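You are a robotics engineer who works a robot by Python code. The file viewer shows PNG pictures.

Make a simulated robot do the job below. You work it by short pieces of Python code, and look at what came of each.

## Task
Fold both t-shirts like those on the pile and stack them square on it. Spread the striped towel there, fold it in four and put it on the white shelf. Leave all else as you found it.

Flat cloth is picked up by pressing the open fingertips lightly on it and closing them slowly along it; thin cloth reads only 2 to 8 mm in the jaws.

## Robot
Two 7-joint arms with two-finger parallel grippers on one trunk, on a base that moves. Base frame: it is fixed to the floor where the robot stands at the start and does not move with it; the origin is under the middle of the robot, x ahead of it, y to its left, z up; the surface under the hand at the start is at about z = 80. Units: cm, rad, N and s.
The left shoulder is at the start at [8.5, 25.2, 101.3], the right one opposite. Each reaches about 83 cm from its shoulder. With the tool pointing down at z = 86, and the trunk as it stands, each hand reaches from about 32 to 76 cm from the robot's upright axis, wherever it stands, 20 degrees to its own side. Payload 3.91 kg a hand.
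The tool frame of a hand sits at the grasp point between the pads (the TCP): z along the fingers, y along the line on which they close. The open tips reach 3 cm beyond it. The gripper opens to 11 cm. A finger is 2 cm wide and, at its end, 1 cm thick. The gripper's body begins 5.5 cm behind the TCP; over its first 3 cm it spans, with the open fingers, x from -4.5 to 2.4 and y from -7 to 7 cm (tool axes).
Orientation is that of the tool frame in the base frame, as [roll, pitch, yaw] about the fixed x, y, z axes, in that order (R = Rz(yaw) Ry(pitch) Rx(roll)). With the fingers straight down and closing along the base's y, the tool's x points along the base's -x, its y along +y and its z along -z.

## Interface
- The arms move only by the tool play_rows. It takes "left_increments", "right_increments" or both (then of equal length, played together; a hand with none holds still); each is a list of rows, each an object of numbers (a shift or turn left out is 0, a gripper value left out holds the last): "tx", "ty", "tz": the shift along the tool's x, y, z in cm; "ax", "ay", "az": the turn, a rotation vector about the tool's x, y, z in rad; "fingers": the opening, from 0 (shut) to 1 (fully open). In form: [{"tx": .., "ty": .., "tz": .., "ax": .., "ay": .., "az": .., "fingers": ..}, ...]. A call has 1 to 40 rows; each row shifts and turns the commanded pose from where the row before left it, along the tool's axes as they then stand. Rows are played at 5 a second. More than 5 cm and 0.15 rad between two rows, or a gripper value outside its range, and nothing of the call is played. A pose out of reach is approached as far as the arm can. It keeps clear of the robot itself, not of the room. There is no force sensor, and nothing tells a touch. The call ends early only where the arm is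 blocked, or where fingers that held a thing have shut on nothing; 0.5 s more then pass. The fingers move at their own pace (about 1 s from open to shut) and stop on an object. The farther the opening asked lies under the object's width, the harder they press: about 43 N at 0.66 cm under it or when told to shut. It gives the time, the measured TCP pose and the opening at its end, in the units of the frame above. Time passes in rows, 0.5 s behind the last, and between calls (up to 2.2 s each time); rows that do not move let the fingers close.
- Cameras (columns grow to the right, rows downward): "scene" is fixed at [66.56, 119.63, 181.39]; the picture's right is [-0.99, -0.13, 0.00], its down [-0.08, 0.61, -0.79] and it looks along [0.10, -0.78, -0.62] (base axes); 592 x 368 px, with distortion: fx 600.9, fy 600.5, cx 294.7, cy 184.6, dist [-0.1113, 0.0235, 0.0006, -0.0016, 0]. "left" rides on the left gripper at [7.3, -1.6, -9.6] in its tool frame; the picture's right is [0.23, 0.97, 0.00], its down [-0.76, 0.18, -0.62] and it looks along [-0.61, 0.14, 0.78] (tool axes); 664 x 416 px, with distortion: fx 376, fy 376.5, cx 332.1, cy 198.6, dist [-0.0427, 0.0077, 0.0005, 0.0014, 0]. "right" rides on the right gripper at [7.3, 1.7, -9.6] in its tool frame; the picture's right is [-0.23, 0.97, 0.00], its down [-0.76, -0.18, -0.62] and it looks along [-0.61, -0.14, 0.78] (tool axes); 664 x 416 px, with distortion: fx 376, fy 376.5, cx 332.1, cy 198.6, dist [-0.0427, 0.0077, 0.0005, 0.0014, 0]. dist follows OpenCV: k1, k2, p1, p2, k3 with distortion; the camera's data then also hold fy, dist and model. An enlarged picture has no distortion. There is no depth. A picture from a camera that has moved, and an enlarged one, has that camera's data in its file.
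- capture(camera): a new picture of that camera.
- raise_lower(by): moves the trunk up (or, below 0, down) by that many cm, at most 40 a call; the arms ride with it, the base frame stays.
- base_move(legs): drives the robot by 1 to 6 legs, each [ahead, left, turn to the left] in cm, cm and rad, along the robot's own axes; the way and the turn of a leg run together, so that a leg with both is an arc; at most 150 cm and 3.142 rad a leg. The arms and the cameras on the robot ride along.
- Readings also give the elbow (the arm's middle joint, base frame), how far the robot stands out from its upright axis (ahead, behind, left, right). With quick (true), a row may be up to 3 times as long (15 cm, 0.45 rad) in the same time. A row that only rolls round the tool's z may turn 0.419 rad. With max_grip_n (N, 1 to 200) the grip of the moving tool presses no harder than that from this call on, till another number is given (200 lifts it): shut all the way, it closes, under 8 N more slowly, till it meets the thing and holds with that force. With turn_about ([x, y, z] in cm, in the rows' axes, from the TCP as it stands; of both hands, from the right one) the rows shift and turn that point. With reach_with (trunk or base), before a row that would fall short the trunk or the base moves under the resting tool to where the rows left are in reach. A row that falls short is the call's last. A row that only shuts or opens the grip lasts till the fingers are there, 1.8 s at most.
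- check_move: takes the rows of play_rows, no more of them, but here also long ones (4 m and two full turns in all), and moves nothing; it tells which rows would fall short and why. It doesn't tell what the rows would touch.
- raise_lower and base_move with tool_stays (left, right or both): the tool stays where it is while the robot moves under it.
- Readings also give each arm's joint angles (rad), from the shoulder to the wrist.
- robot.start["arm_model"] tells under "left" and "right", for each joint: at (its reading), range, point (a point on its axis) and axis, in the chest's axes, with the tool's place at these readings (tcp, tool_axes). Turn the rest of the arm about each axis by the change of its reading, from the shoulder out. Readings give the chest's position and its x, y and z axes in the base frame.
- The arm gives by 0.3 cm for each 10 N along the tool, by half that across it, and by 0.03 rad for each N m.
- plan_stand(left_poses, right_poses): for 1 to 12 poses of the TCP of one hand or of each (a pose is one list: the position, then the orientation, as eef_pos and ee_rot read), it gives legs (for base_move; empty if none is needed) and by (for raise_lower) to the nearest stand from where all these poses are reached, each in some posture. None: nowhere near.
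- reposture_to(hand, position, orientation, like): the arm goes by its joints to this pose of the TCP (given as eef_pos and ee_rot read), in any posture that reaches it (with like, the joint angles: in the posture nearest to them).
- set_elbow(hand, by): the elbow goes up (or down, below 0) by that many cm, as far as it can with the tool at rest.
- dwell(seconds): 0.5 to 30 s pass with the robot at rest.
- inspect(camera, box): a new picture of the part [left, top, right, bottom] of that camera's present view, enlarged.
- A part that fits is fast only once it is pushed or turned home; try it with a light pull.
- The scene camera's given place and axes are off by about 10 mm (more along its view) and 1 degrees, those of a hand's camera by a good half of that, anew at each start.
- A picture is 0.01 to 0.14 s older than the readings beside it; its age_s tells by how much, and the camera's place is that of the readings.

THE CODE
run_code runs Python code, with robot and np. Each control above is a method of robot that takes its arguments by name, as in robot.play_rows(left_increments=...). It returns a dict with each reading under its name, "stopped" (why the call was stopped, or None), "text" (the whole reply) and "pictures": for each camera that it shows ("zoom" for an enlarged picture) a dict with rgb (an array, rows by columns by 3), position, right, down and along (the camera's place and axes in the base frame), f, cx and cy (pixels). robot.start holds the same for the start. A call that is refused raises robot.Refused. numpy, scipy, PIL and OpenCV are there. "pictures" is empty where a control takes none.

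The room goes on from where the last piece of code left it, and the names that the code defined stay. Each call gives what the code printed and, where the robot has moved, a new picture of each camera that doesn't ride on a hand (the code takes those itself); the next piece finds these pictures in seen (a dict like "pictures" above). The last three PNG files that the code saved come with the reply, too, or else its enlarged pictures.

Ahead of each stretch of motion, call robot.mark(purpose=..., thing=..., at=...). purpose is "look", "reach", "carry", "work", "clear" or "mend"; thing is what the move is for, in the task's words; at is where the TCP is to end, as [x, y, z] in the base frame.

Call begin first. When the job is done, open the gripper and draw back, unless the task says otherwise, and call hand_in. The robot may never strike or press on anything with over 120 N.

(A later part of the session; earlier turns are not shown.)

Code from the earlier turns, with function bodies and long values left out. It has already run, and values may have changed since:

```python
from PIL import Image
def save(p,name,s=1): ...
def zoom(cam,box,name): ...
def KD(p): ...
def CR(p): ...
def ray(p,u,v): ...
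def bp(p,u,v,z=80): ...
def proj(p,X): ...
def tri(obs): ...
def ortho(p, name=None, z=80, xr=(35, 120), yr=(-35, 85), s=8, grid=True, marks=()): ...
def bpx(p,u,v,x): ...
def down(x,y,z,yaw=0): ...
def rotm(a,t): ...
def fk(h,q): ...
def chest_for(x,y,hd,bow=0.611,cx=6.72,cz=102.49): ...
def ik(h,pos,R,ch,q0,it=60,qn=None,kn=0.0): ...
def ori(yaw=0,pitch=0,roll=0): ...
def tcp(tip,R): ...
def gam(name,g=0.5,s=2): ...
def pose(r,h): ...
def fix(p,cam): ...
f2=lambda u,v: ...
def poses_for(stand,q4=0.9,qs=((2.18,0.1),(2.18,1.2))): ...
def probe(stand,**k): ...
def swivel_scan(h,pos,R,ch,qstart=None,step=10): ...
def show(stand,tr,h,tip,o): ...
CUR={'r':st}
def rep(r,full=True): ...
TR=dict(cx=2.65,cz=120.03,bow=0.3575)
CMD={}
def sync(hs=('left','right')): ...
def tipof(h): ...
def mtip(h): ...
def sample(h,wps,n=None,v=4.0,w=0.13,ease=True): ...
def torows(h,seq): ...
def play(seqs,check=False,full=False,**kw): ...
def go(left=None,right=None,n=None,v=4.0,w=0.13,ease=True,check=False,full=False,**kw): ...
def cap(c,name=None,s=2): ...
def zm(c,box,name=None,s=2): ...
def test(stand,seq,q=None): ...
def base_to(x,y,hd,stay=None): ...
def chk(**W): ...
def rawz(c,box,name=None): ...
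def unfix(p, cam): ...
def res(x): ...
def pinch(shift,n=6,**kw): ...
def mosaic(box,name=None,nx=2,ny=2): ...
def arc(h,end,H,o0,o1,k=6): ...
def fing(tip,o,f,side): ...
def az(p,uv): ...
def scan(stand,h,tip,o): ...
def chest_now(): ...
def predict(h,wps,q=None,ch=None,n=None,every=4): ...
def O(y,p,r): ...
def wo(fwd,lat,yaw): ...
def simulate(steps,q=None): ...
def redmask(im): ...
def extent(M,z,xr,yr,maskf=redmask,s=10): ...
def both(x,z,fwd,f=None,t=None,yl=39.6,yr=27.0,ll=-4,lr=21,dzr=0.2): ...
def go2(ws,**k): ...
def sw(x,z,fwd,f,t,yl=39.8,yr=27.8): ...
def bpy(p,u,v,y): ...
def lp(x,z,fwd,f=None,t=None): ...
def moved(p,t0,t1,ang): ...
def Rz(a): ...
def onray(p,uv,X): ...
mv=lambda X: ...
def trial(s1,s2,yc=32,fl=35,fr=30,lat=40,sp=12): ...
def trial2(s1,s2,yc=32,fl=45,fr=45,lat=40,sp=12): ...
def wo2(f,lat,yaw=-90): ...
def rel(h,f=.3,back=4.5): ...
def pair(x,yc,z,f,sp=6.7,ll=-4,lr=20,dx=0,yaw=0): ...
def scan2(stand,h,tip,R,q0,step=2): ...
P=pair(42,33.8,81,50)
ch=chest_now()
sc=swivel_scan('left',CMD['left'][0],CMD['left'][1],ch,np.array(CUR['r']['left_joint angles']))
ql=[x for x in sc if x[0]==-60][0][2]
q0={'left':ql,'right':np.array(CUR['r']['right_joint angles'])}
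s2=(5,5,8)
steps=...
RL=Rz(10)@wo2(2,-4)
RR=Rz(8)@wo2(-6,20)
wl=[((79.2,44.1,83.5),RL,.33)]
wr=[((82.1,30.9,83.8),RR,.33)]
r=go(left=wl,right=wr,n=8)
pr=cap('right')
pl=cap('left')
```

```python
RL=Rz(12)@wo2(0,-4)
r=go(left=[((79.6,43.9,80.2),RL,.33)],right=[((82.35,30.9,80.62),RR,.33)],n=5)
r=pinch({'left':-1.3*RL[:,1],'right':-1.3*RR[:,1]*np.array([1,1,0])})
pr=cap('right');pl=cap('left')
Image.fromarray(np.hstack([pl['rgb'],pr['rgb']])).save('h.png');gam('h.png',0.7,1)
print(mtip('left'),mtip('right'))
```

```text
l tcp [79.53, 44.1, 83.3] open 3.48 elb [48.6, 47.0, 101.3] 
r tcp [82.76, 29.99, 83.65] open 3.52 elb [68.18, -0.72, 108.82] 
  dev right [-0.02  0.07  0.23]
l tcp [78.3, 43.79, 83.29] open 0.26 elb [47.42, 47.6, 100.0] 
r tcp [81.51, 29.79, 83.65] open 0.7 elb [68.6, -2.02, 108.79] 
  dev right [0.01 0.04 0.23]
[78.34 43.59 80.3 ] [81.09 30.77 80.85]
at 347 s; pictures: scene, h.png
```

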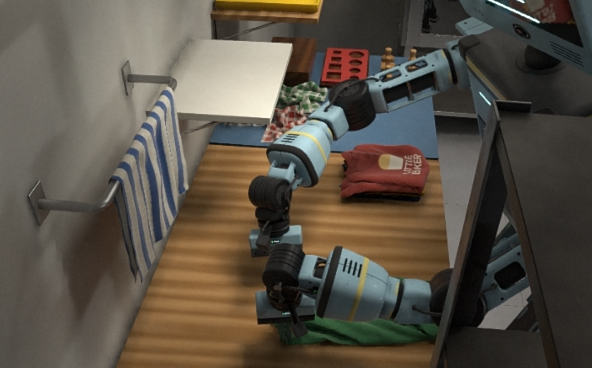

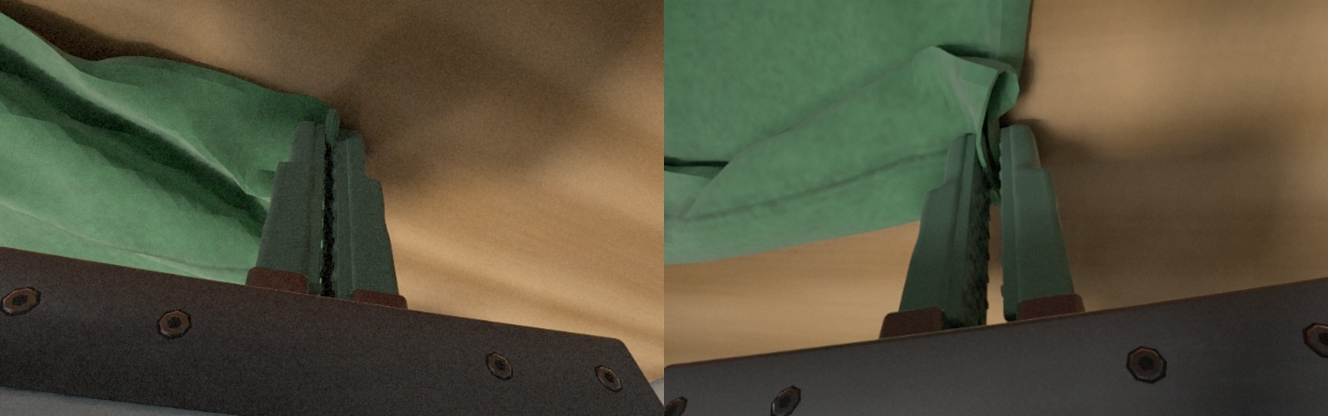

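```python
def W(P,t): return {h:(P[h][0],P[h][1],None,t) for h in P}
Ps=[W(pair(79.9,37.1,84,3,dx=1.0,yaw=8,sp=6.5),2.),W(pair(78.3,36.9,89,12,dx=.8,yaw=6,sp=6.6),4.5),W(pair(74,36.3,93.8,22,dx=.5,yaw=4,sp=6.6),7.5),W(pair(67,35.6,95.5,28,dx=.3,yaw=3,sp=6.6),10.)]
wl=[p['left'] for p in Ps];wr=[p['right'] for p in Ps]
predict('left',wl,n=12,every=6);predict('right',wr,n=12,every=6)
robot.mark(purpose='work',thing='green t-shirt, fold in half',at=[65.3,42.3,98])
r=go(left=wl,right=wr,n=12)
r=base_to(5,5,8,stay='both')
M=mosaic([255,200,475,368],'m.png',3,3)
pr=cap('right');pl=cap('left')
Image.fromarray(np.hstack([pl['rgb'],pr['rgb']])).save('h.png');gam('h.png',0.7,1)
print(mtip('left'),mtip('right'))
```

```text
l 5 tip [77. 43. 90.] elb [44. 51. 98.] wr [ 72.  44. 111.] q [ 1.14  0.21 -0.56  1.51  0.58 -1.83 -1.19] 
l 11 tip [67. 42. 96.] elb [36. 54. 94.] wr [ 56.  43. 115.] q [ 0.9   0.38 -0.47  2.18  0.59 -1.92 -1.07] 
r 5 tip [79. 30. 90.] elb [ 71.  -8. 115.] wr [ 74.  22. 110.] q [ 1.77  0.36 -1.66  1.57 -1.92  1.06 -0.09] 
r 11 tip [67. 29. 96.] elb [ 71.  -7. 118.] wr [ 58.  21. 114.] q [ 1.87  0.32 -1.72  2.1  -2.29  1.38  0.49] 
l tcp [65.23, 42.33, 98.18] open 0.22 elb [36.2, 59.8, 98.49] 
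r tcp [66.05, 27.87, 98.07] open 0.66 elb [71.1, -6.7, 117.6] 
l tcp [65.09, 42.42, 98.21] open 0.22 elb [28.0, 49.59, 104.11] q [1.269, 0.555, -0.588, 1.431, 0.791, -1.511, -1.244]
r tcp [65.84, 28.01, 98.05] open 0.66 elb [43.39, -6.02, 116.5] q [1.819, -0.19, -1.611, 0.84, -1.936, 0.974, -0.426]
t 355.0 base [5.07, 4.58, 0.142] chest [7.61, 4.92, 120.43] [0.9306, 0.1354, -0.3399] out [68.0, 28.0, 50.0, 32.0] [-45.5, 6.0]
[66.49 42.28 95.56] [67.11 29.1  95.56]
at 355 s; pictures: scene, m.png, h.png
```

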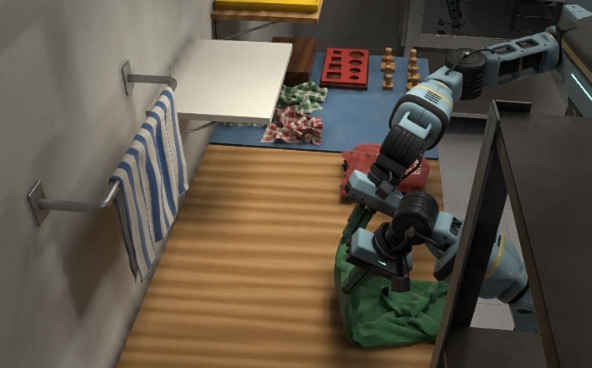

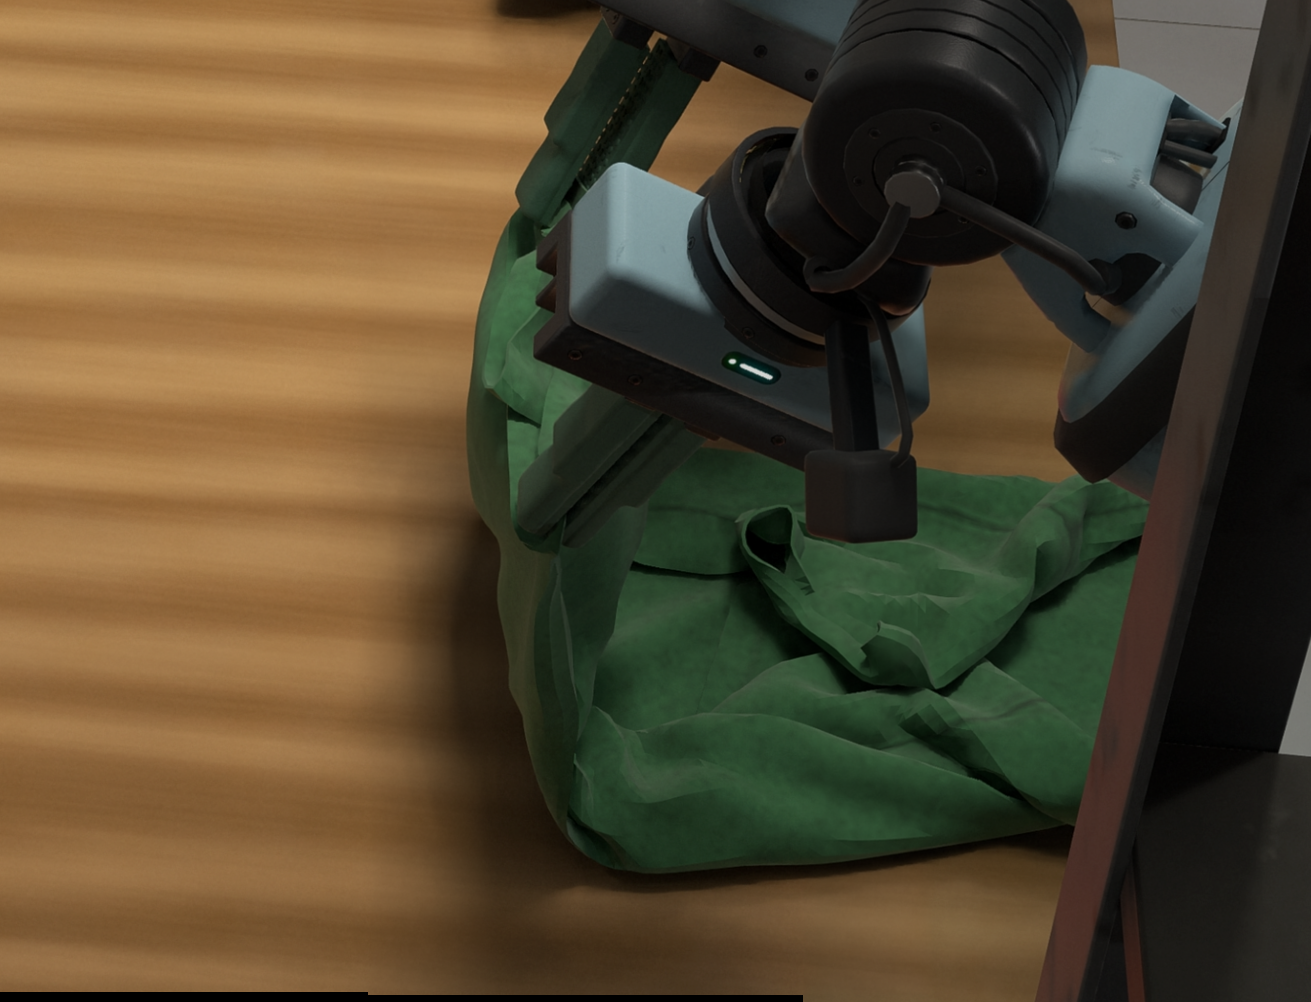

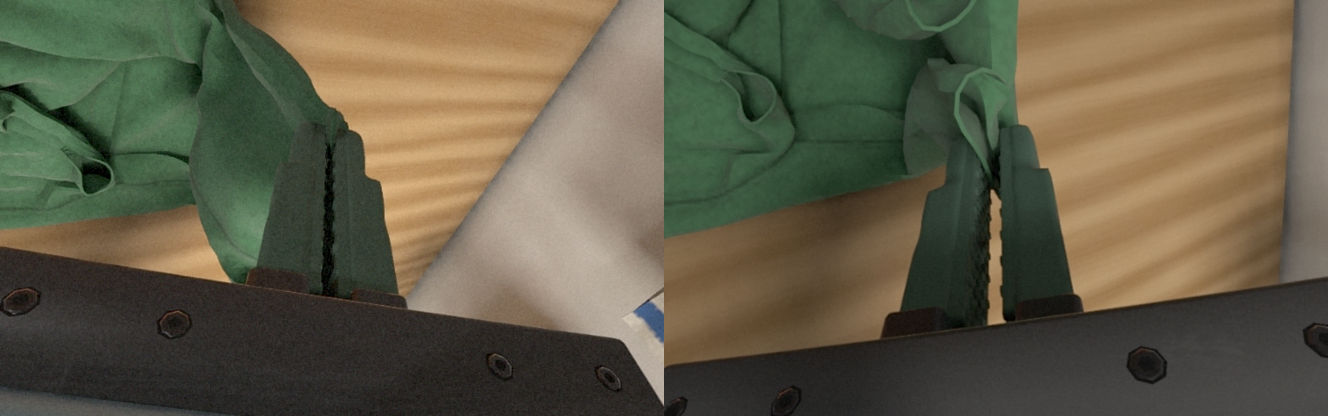

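```python
Ps=[W(pair(58,34.8,94,33,sp=6.6,dx=.2,yaw=2),3.),W(pair(51,34.2,90,38,sp=6.6),6.),W(pair(46.8,33.9,85,42,sp=6.6),9.)]
wl=[p['left'] for p in Ps];wr=[p['right'] for p in Ps]
predict('left',wl,n=12,every=6);predict('right',wr,n=12,every=6)
robot.mark(purpose='work',thing='green t-shirt, fold in half',at=[44.8,40.7,87.2])
r=go(left=wl,right=wr,n=12)
M=mosaic([300,230,475,368],'m.png',3,3)
pr=cap('right');pl=cap('left')
Image.fromarray(np.hstack([pl['rgb'],pr['rgb']])).save('h.png');gam('h.png',0.7,1)
o=ortho(M,'o.png',z=82,xr=(36,72),yr=(16,52),s=24)
```

```text
l 5 tip [54. 41. 92.] elb [ 15.  56. 100.] wr [ 41.  42. 110.] q [ 0.82  0.84 -0.46  2.04  0.76 -1.38 -1.05] 
l 11 tip [47. 40. 85.] elb [  5.  57. 100.] wr [ 32.  42. 101.] q [ 0.36  0.96 -0.37  2.21  0.52 -1.04 -0.94] 
r 5 tip [54. 28. 92.] elb [ 45. -10. 116.] wr [ 42.  20. 109.] q [ 1.82 -0.07 -1.79  1.52 -2.37  1.15  0.28] 
r 11 tip [47. 27. 85.] elb [ 43.  -7. 111.] wr [ 33.  20. 100.] q [ 1.68 -0.15 -1.96  1.63 -2.67  1.31  0.57] 
l tcp [44.77, 40.71, 87.21] open 0.22 elb [5.0, 56.79, 99.68] 
r tcp [44.87, 26.27, 87.17] open 0.64 elb [42.81, -7.6, 110.57]
at 358 s; pictures: scene, m.png, h.png, o.png
```

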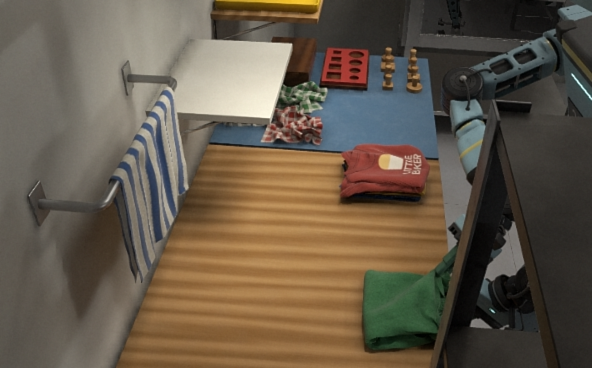

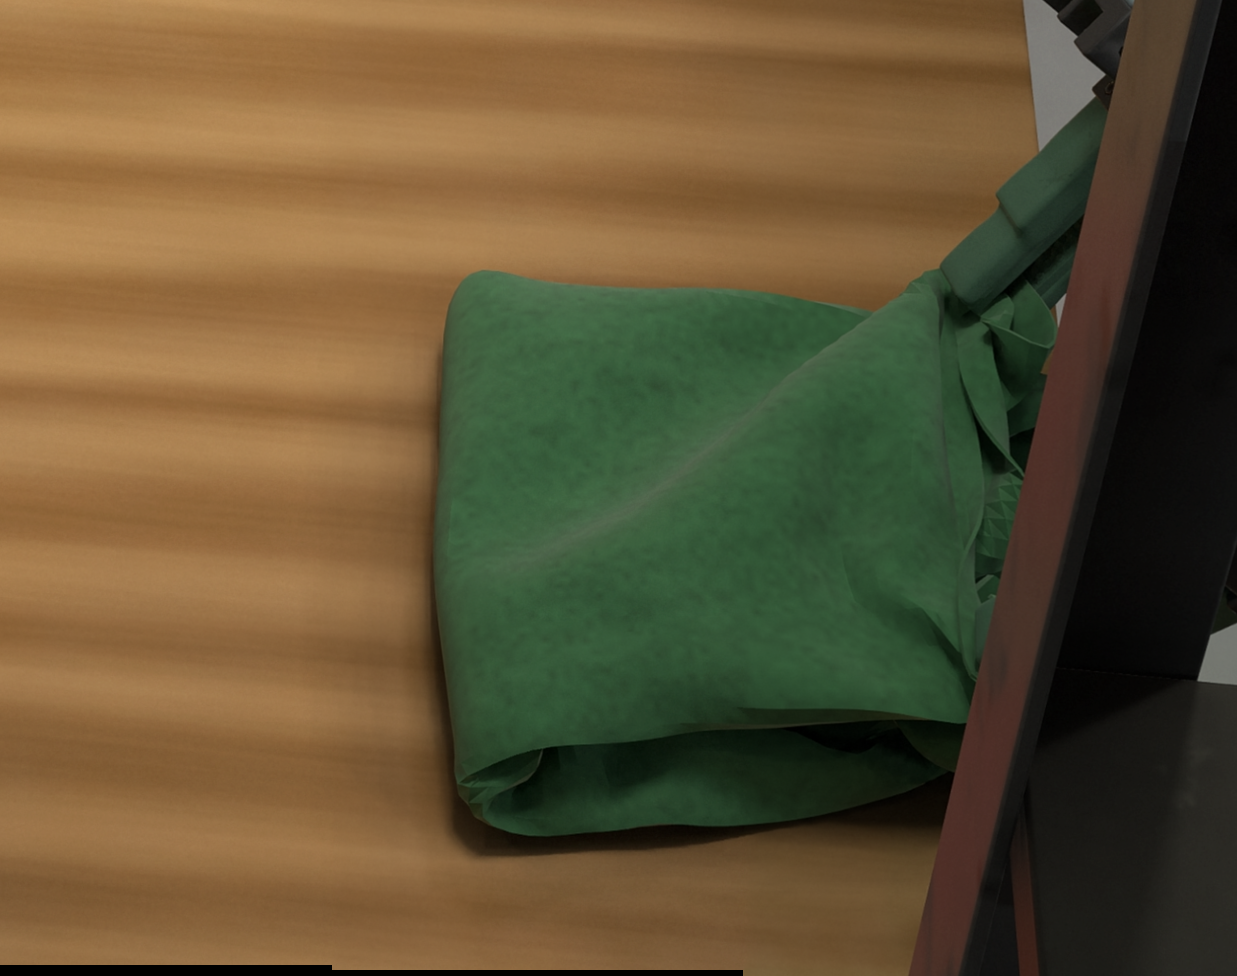

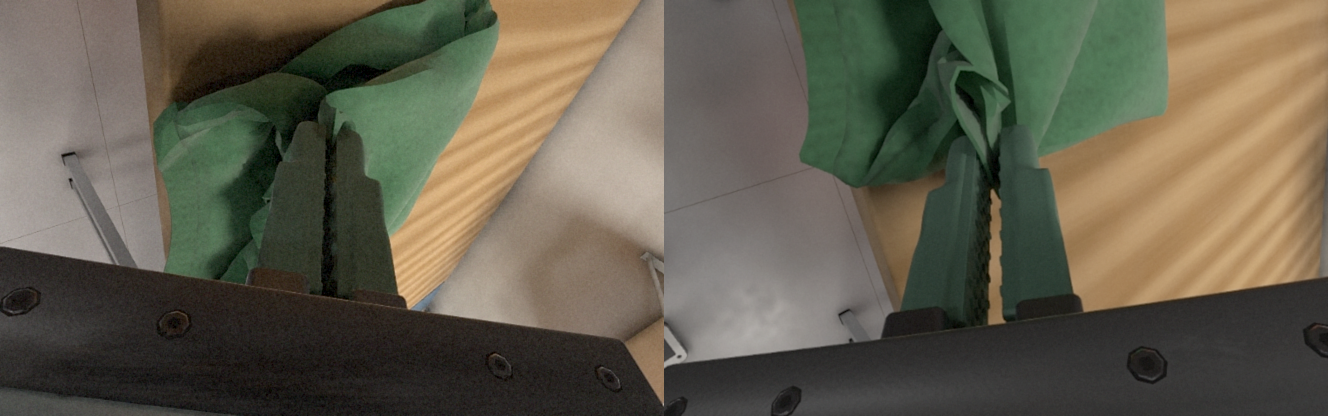

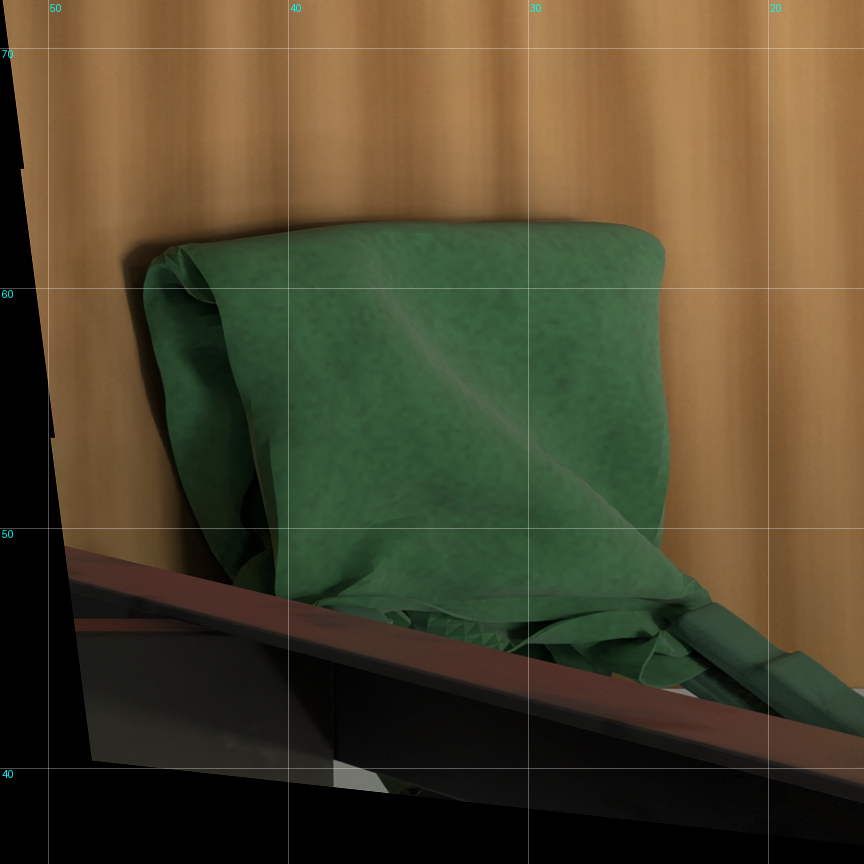

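```python
P=pair(47.4,33.9,81.7,42,sp=6.6)
robot.mark(purpose='work',thing='green t-shirt, slide the open end to the edge',at=[42.1,40.7,84])
r=go(left=[(np.array(P['left'][0]),P['left'][1],None)],right=[(np.array(P['right'][0])+[0,0,.3],P['right'][1],None)],n=5)
pr=cap('right');pl=cap('left')
Image.fromarray(np.hstack([pl['rgb'],pr['rgb']])).save('h.png');gam('h.png',0.7,1)
print(mtip('left')-tipof('left'),mtip('right')-tipof('right'))
```

```text
l tcp [45.41, 40.72, 83.95] open 0.22 elb [4.98, 55.71, 98.3] 
r tcp [45.48, 26.28, 84.15] open 0.64 elb [42.22, -7.6, 108.91] 
[0.01 0.02 0.03] [-0.04  0.01  0.05]
at 361 s; pictures: scene, h.png
```

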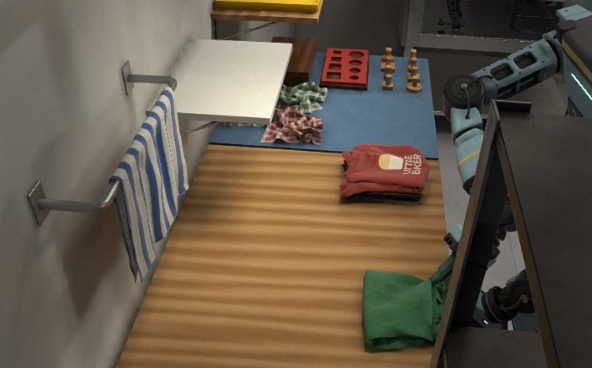

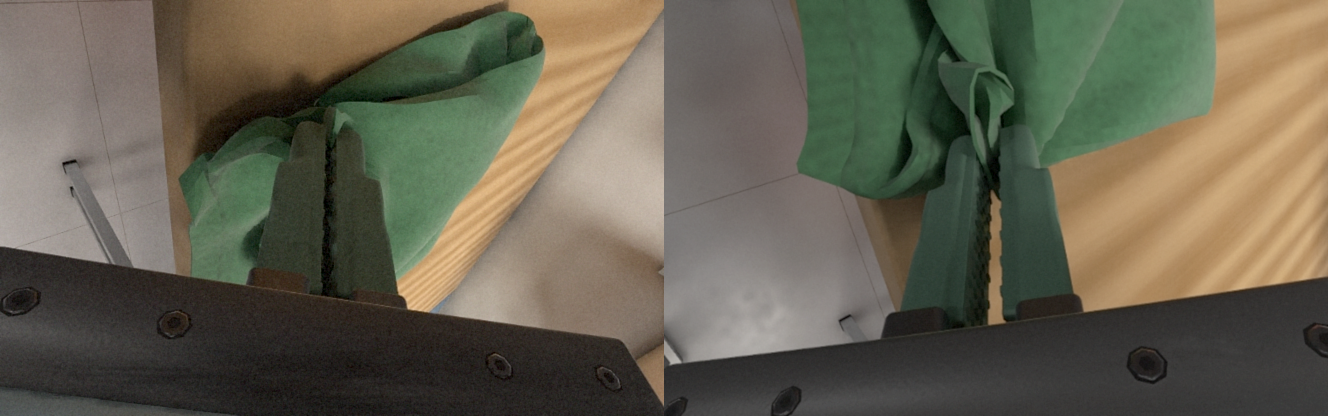

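```python
tl,tr=tipof('left'),tipof('right')
r=go(left=[(tl+[-.2,0,-.35],None,None,1.),(tl+[-3.7,0,-.4],None,None,5.)],right=[(tr+[-.2,0,-.25],None,None,1.),(tr+[-3.3,0,-.3],None,None,5.)],n=7)
print(mtip('left')-tipof('left'),mtip('right')-tipof('right'))
M=mosaic([300,230,475,368],'m.png',3,3)
pr=cap('right');pl=cap('left')
Image.fromarray(np.hstack([pl['rgb'],pr['rgb']])).save('h.png');gam('h.png',0.7,1)
a=ortho(pr,'a.png',z=81,xr=(35,55),yr=(20,40),s=30)
b=ortho(pl,'b.png',z=81,xr=(35,55),yr=(28,48),s=30)
Image.fromarray(np.hstack([np.array(Image.open('b.png')),np.array(Image.open('a.png'))])).save('g.png');gam('g.png',.7,1)
Image.open('m.png').save('m.png');Image.open('h.png').save('h.png');Image.open('g.png').save('g.png')
```

```text
l tcp [41.71, 40.68, 83.49] open 0.22 elb [1.9, 56.59, 99.8] 
r tcp [42.23, 26.25, 83.93] open 0.66 elb [41.6, -6.81, 108.09] 
  dev right [ 0.02 -0.02  0.14]
[ 0.01 -0.02 -0.03] [ 0.01 -0.02  0.13]
at 366 s; pictures: scene, m.png, h.png, g.png
```

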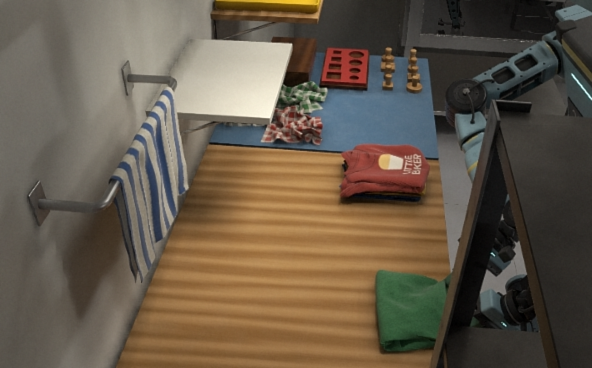

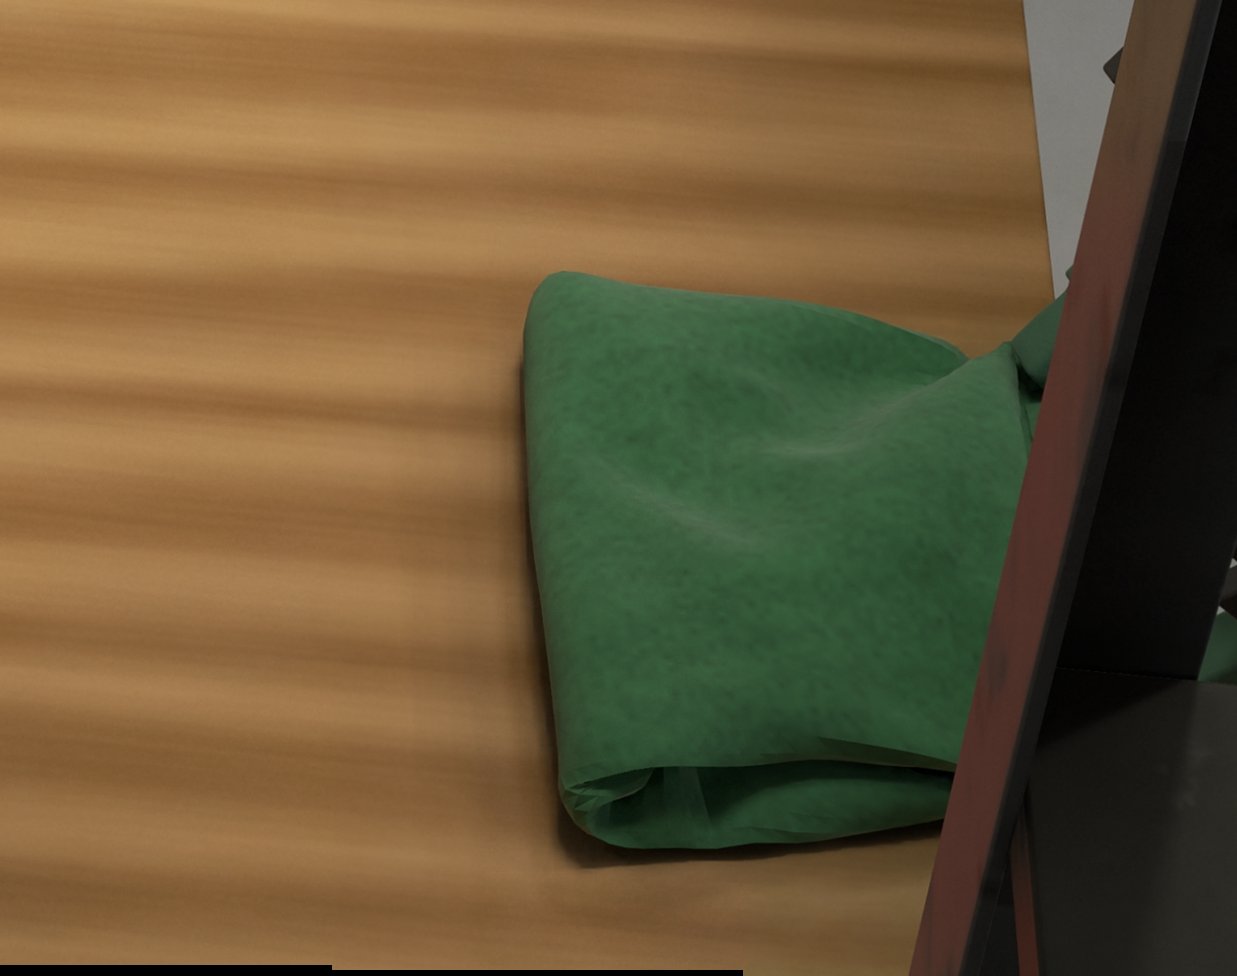

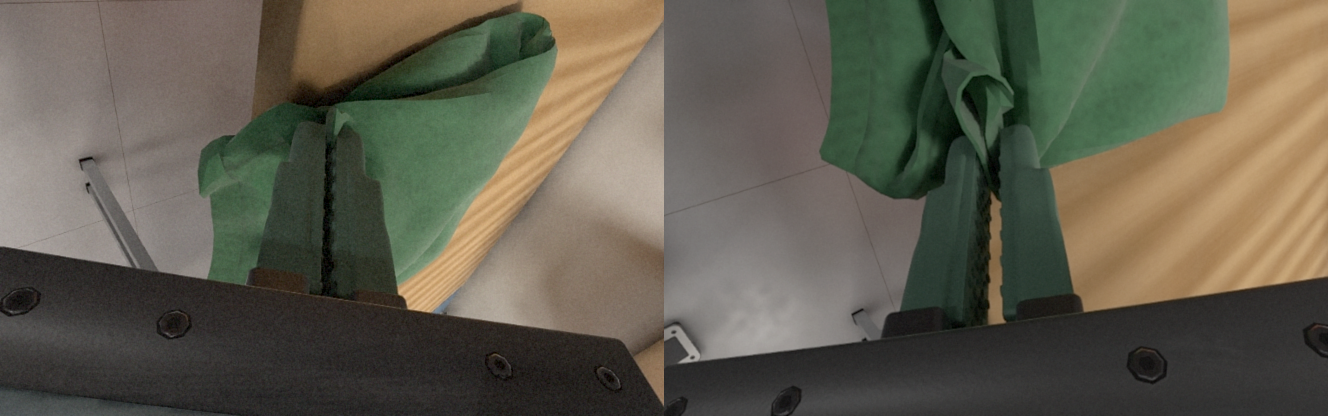

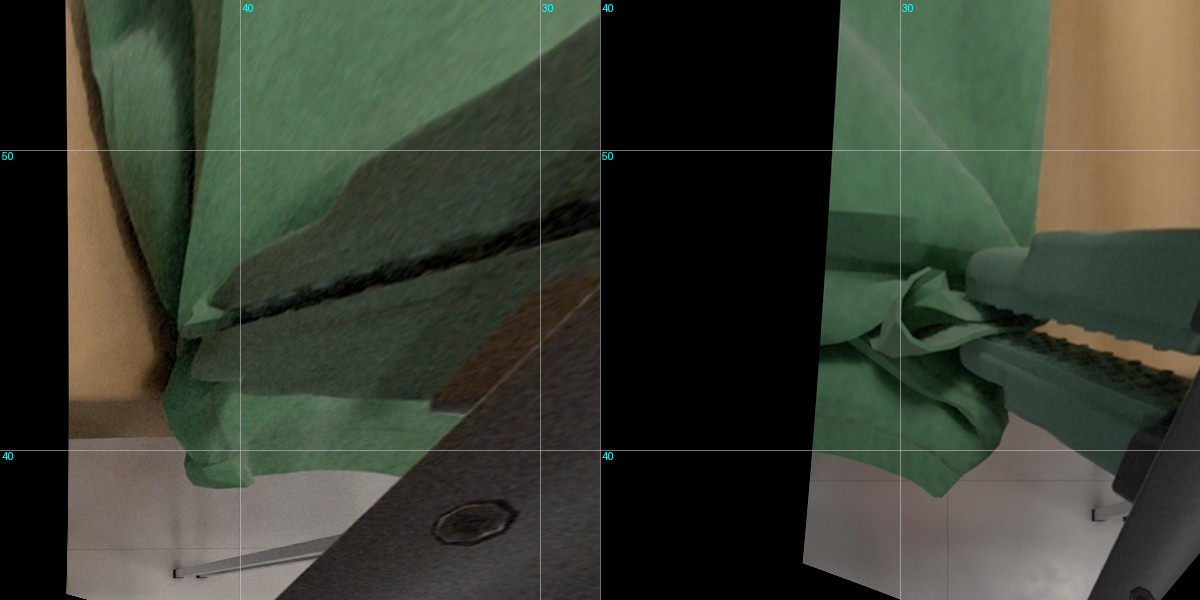

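```python
save(pl,'pl.png',2);gam('pl.png',.6,1);save(pr,'pr.png',2);gam('pr.png',.6,1)
print(pl['position'],pr['position'])
for nm,x in [('42',42),('43',43)]:
    print(nm,(proj(pl,[[x,y,80.05] for y in (43,45,47)])*2).round(0).tolist(),(proj(pr,[[x,y,80.05] for y in (22,24,26)])*2).round(0).tolist())
```

```text
[34.65 48.75 89.18] [36.3  29.77 93.06]
42 [[556.0, 150.0], [576.0, 26.0], [602.0, -130.0]] [[589.0, 571.0], [564.0, 485.0], [538.0, 392.0]]
43 [[604.0, 143.0], [628.0, 24.0], [658.0, -123.0]] [[627.0, 549.0], [605.0, 466.0], [581.0, 375.0]]
at 366 s; pictures: pl.png, pr.png
```

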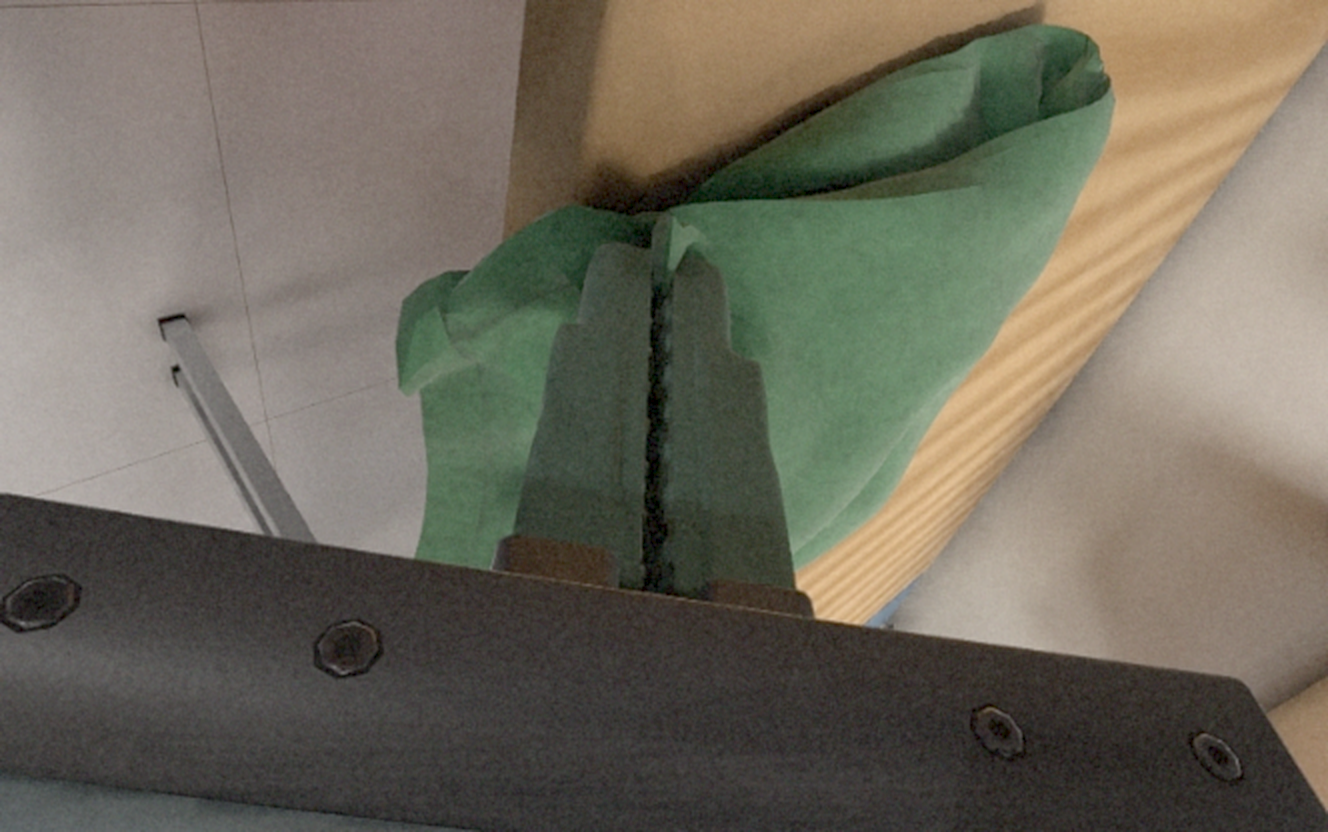

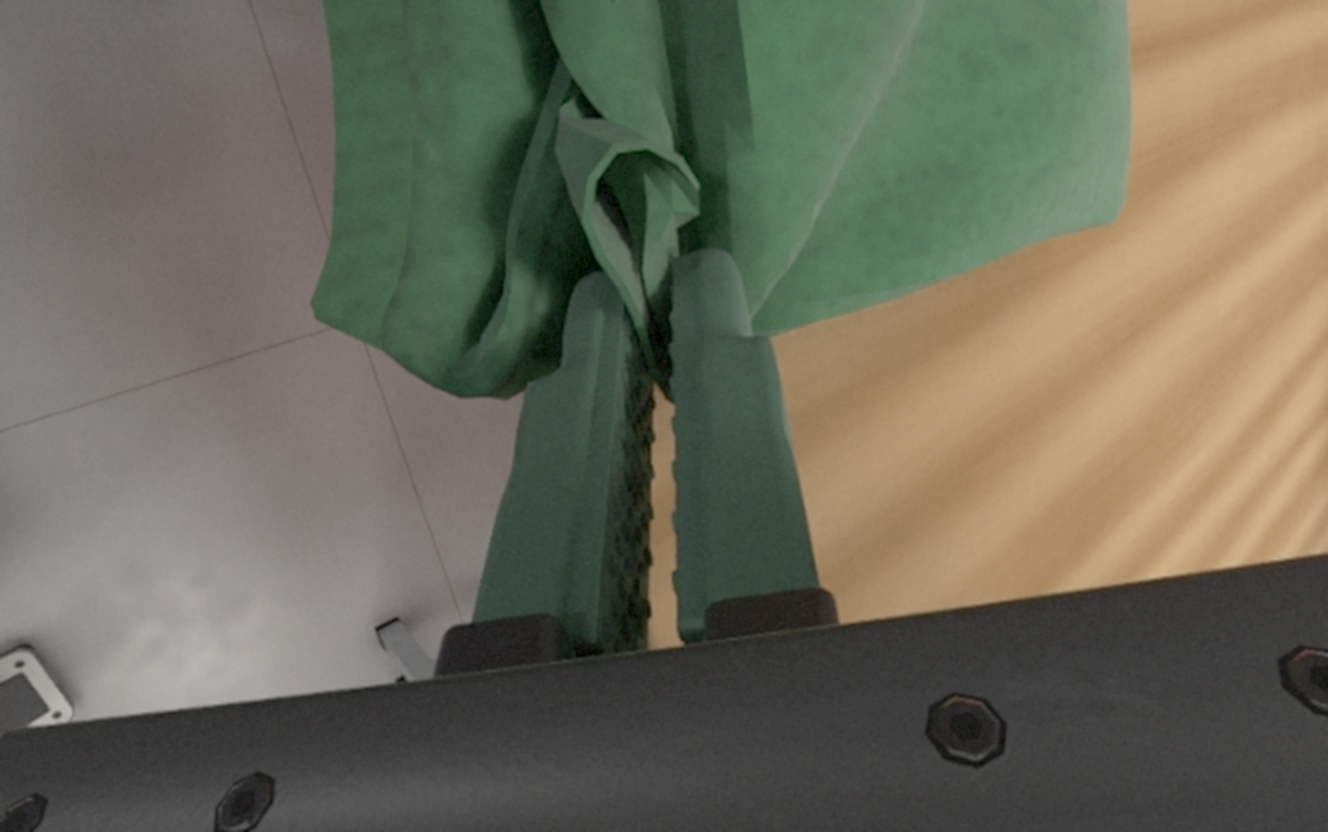

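```python
robot.mark(purpose='reach',thing='green t-shirt, open end',at=[42.7,40.3,83.3])
r=robot.set_elbow(hand='left',by=-7);rep(r);sync(('left',))
RL=wo2(45,-4);RR=wo2(43,21);YL,YR=40.3,27.9
def lowp(x,z,f,t,dl=0,dr=0):
    return (fing((x+dl,YL,z),RL,f,-1),RL,f,t),(fing((x+dr,YR,z+.2),RR,f,-1),RR,f,t)
tl,tr=tipof('left'),tipof('right')
ws=[((tl+[-1.1,0,1.2],None,None,2.),(tr+[-1.3,0,1.0],None,None,2.)),
    lowp(42.3,82.6,.3,5.),lowp(38.2,85,.7,8.),lowp(37.4,78.6,1.,12.),lowp(40.4,77.6,1.,14.)]
wl=[w[0] for w in ws];wr=[w[1] for w in ws]
predict('left',wl,n=18,every=6);predict('right',wr,n=18,every=6)
r=go(left=wl,right=wr,n=18)
pr=cap('right','pr.png');gam('pr.png',.6,1);pl=cap('left','pl.png');gam('pl.png',.6,1)
M=mosaic([300,230,475,368],'m.png',3,3)
```

```text
l tcp [41.75, 40.7, 83.5] open 0.22 elb [-0.7, 48.7, 92.81] q [0.096, 0.627, -0.072, 2.206, 0.473, -1.077, -1.311]
r tcp [42.25, 26.24, 83.89] open 0.66 elb [41.6, -6.81, 108.09] q [1.585, -0.182, -1.995, 1.611, -2.756, 1.342, 0.602]
t 367.2 base [5.06, 4.58, 0.142] chest [7.61, 4.9, 120.45] [0.9308, 0.1355, -0.3395] out [45.0, 28.0, 52.0, 32.0] [-45.5, 6.0]
l 5 tip [43. 40. 83.] elb [-1. 49. 93.] wr [28. 42. 99.] q [ 0.07  0.63 -0.04  2.27  0.47 -1.08 -1.29] 
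l 11 tip [41. 40. 86.] elb [-4. 49. 94.] wr [ 25.  42. 101.] q [-0.02  0.66  0.04  2.38  0.49 -1.11 -1.27] 
l 17 tip [44. 40. 81.] elb [-1. 48. 92.] wr [29. 42. 97.] q [ 0.08  0.6  -0.07  2.2   0.44 -1.02 -1.32] 
r 5 tip [43. 28. 84.] elb [ 42.  -6. 109.] wr [29. 20. 99.] q [ 1.61 -0.19 -1.98  1.65 -2.75  1.38  0.6 ] 
r 11 tip [41. 28. 86.] elb [ 42.  -6. 110.] wr [ 27.  20. 101.] q [ 1.63 -0.21 -1.95  1.73 -2.73  1.47  0.62] 
r 17 tip [44. 28. 82.] elb [ 41.  -6. 108.] wr [30. 20. 97.] q [ 1.58 -0.19 -2.01  1.59 -2.78  1.32  0.61] 
l tcp [42.18, 40.49, 83.58] open 10.98 elb [-1.1, 48.11, 92.5] 
r tcp [42.56, 26.84, 83.65] open 11.0 elb [41.38, -6.42, 108.11]
at 371 s; pictures: scene, pr.png, pl.png, m.png
```

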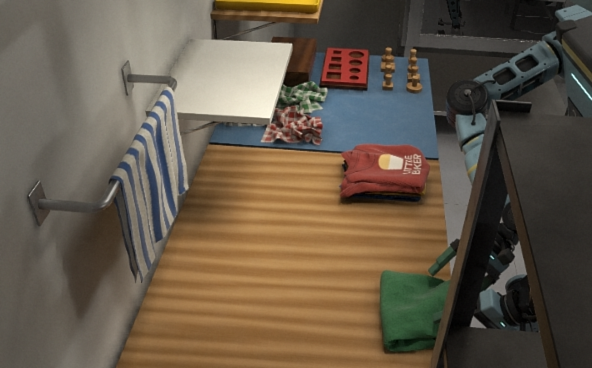

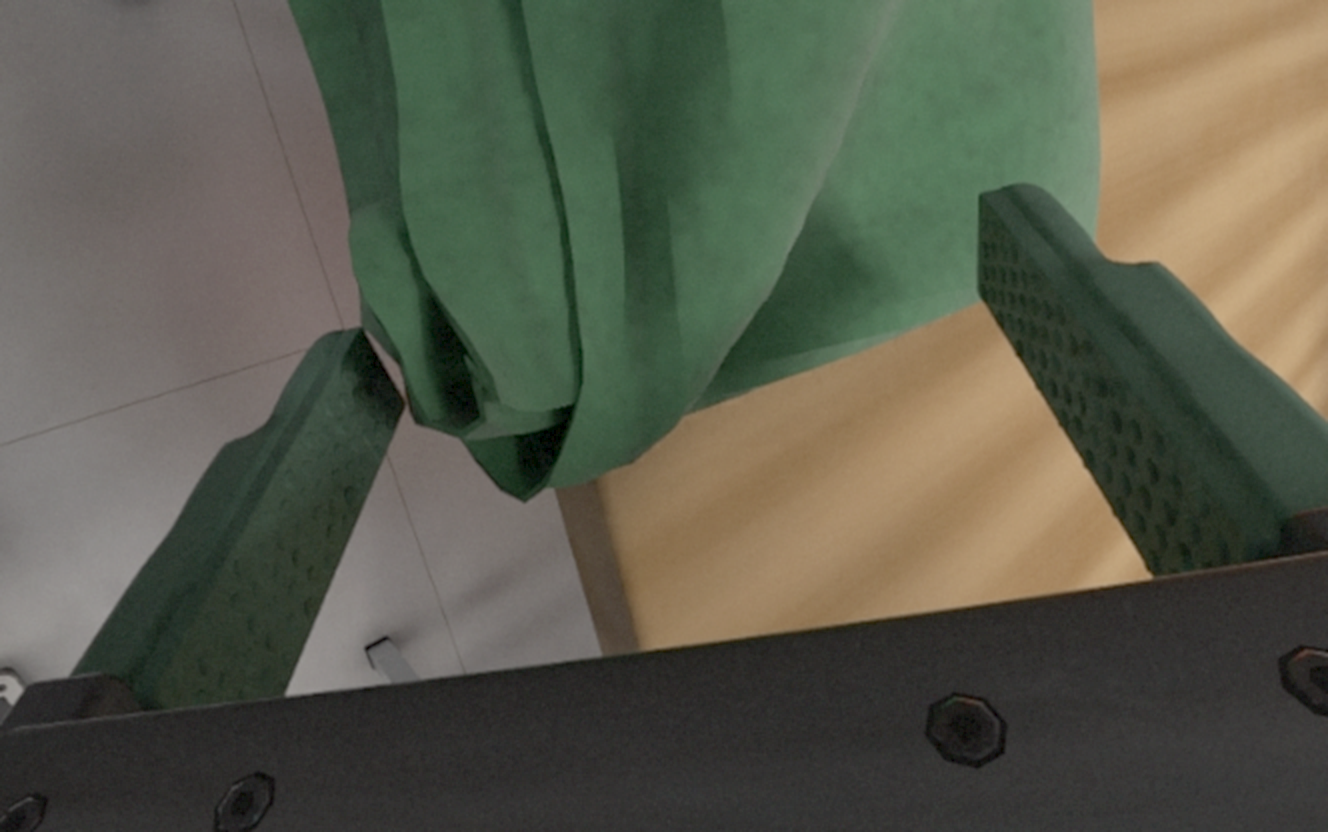

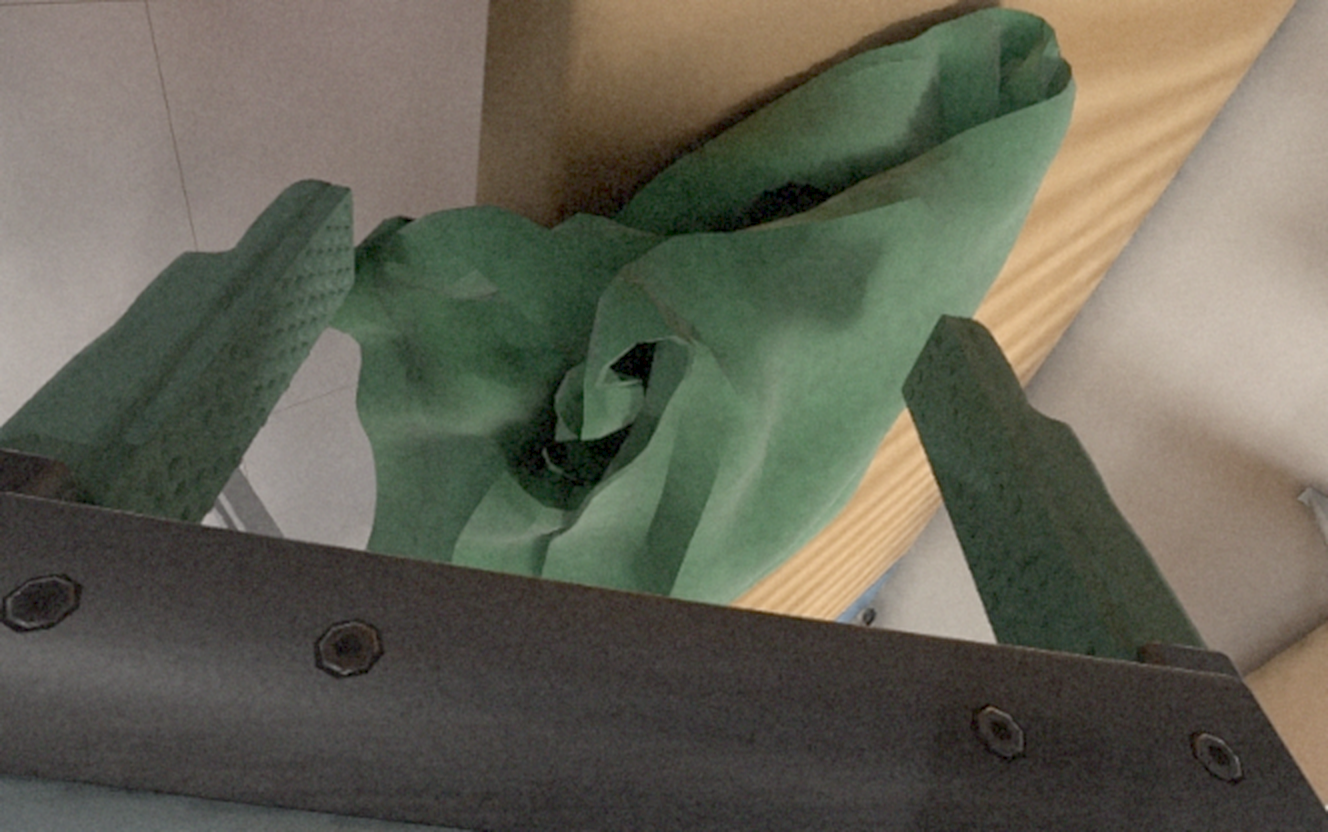

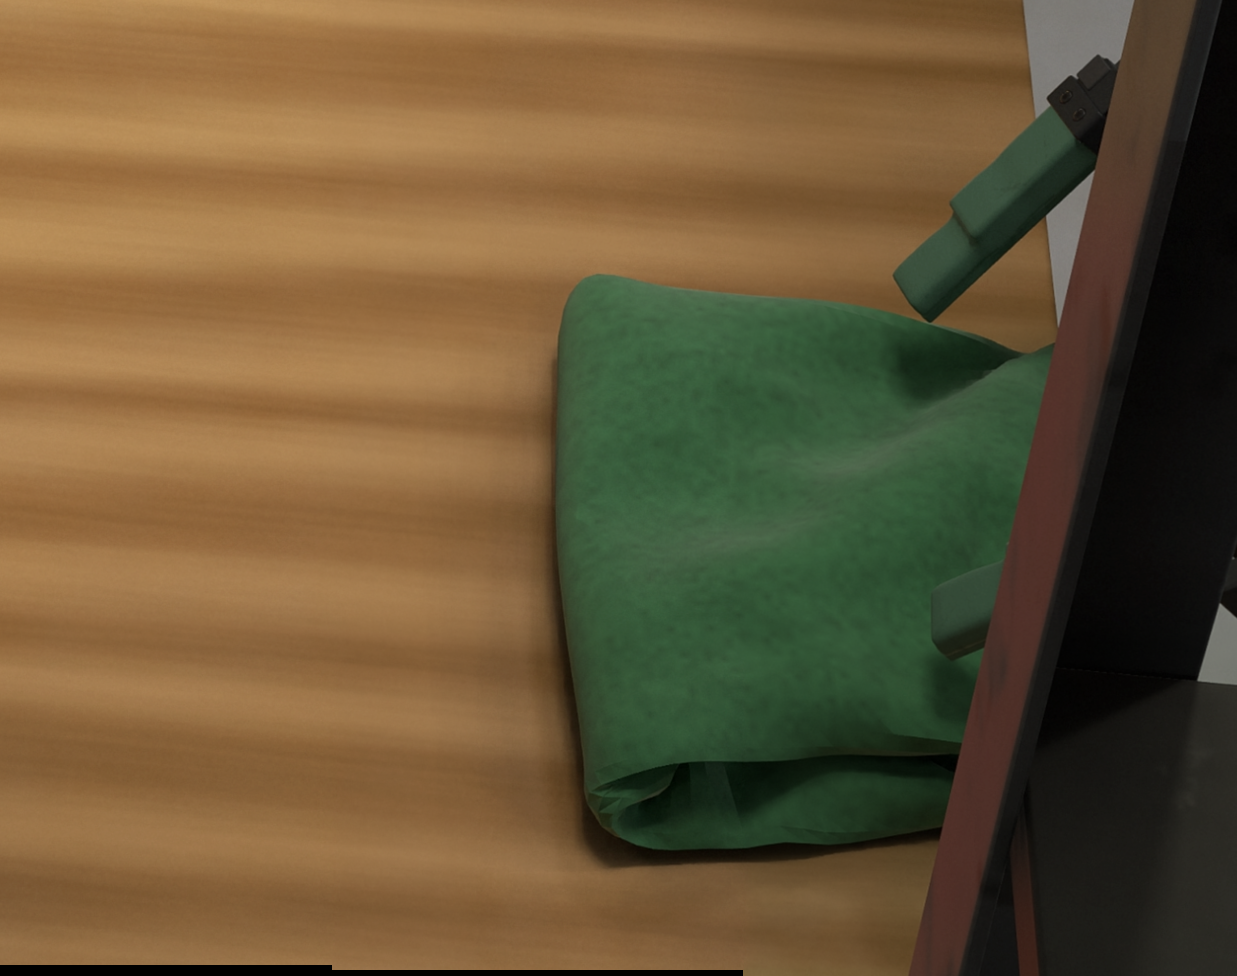

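```python
ws=[lowp(40.6,76.4,1.,2.),lowp(41.8,76.5,1.,4.),lowp(41.9,80.3,.62,8.)]
r=go(left=[w[0] for w in ws],right=[w[1] for w in ws],n=9)
pr=cap('right','pr.png');gam('pr.png',.6,1);pl=cap('left','pl.png');gam('pl.png',.6,1)
```

```text
l tcp [42.19, 40.53, 84.82] open 6.8 elb [-0.8, 48.41, 92.6] 
r tcp [42.52, 26.75, 84.94] open 6.84 elb [41.79, -6.6, 108.8]
at 374 s; pictures: scene, pr.png, pl.png
```

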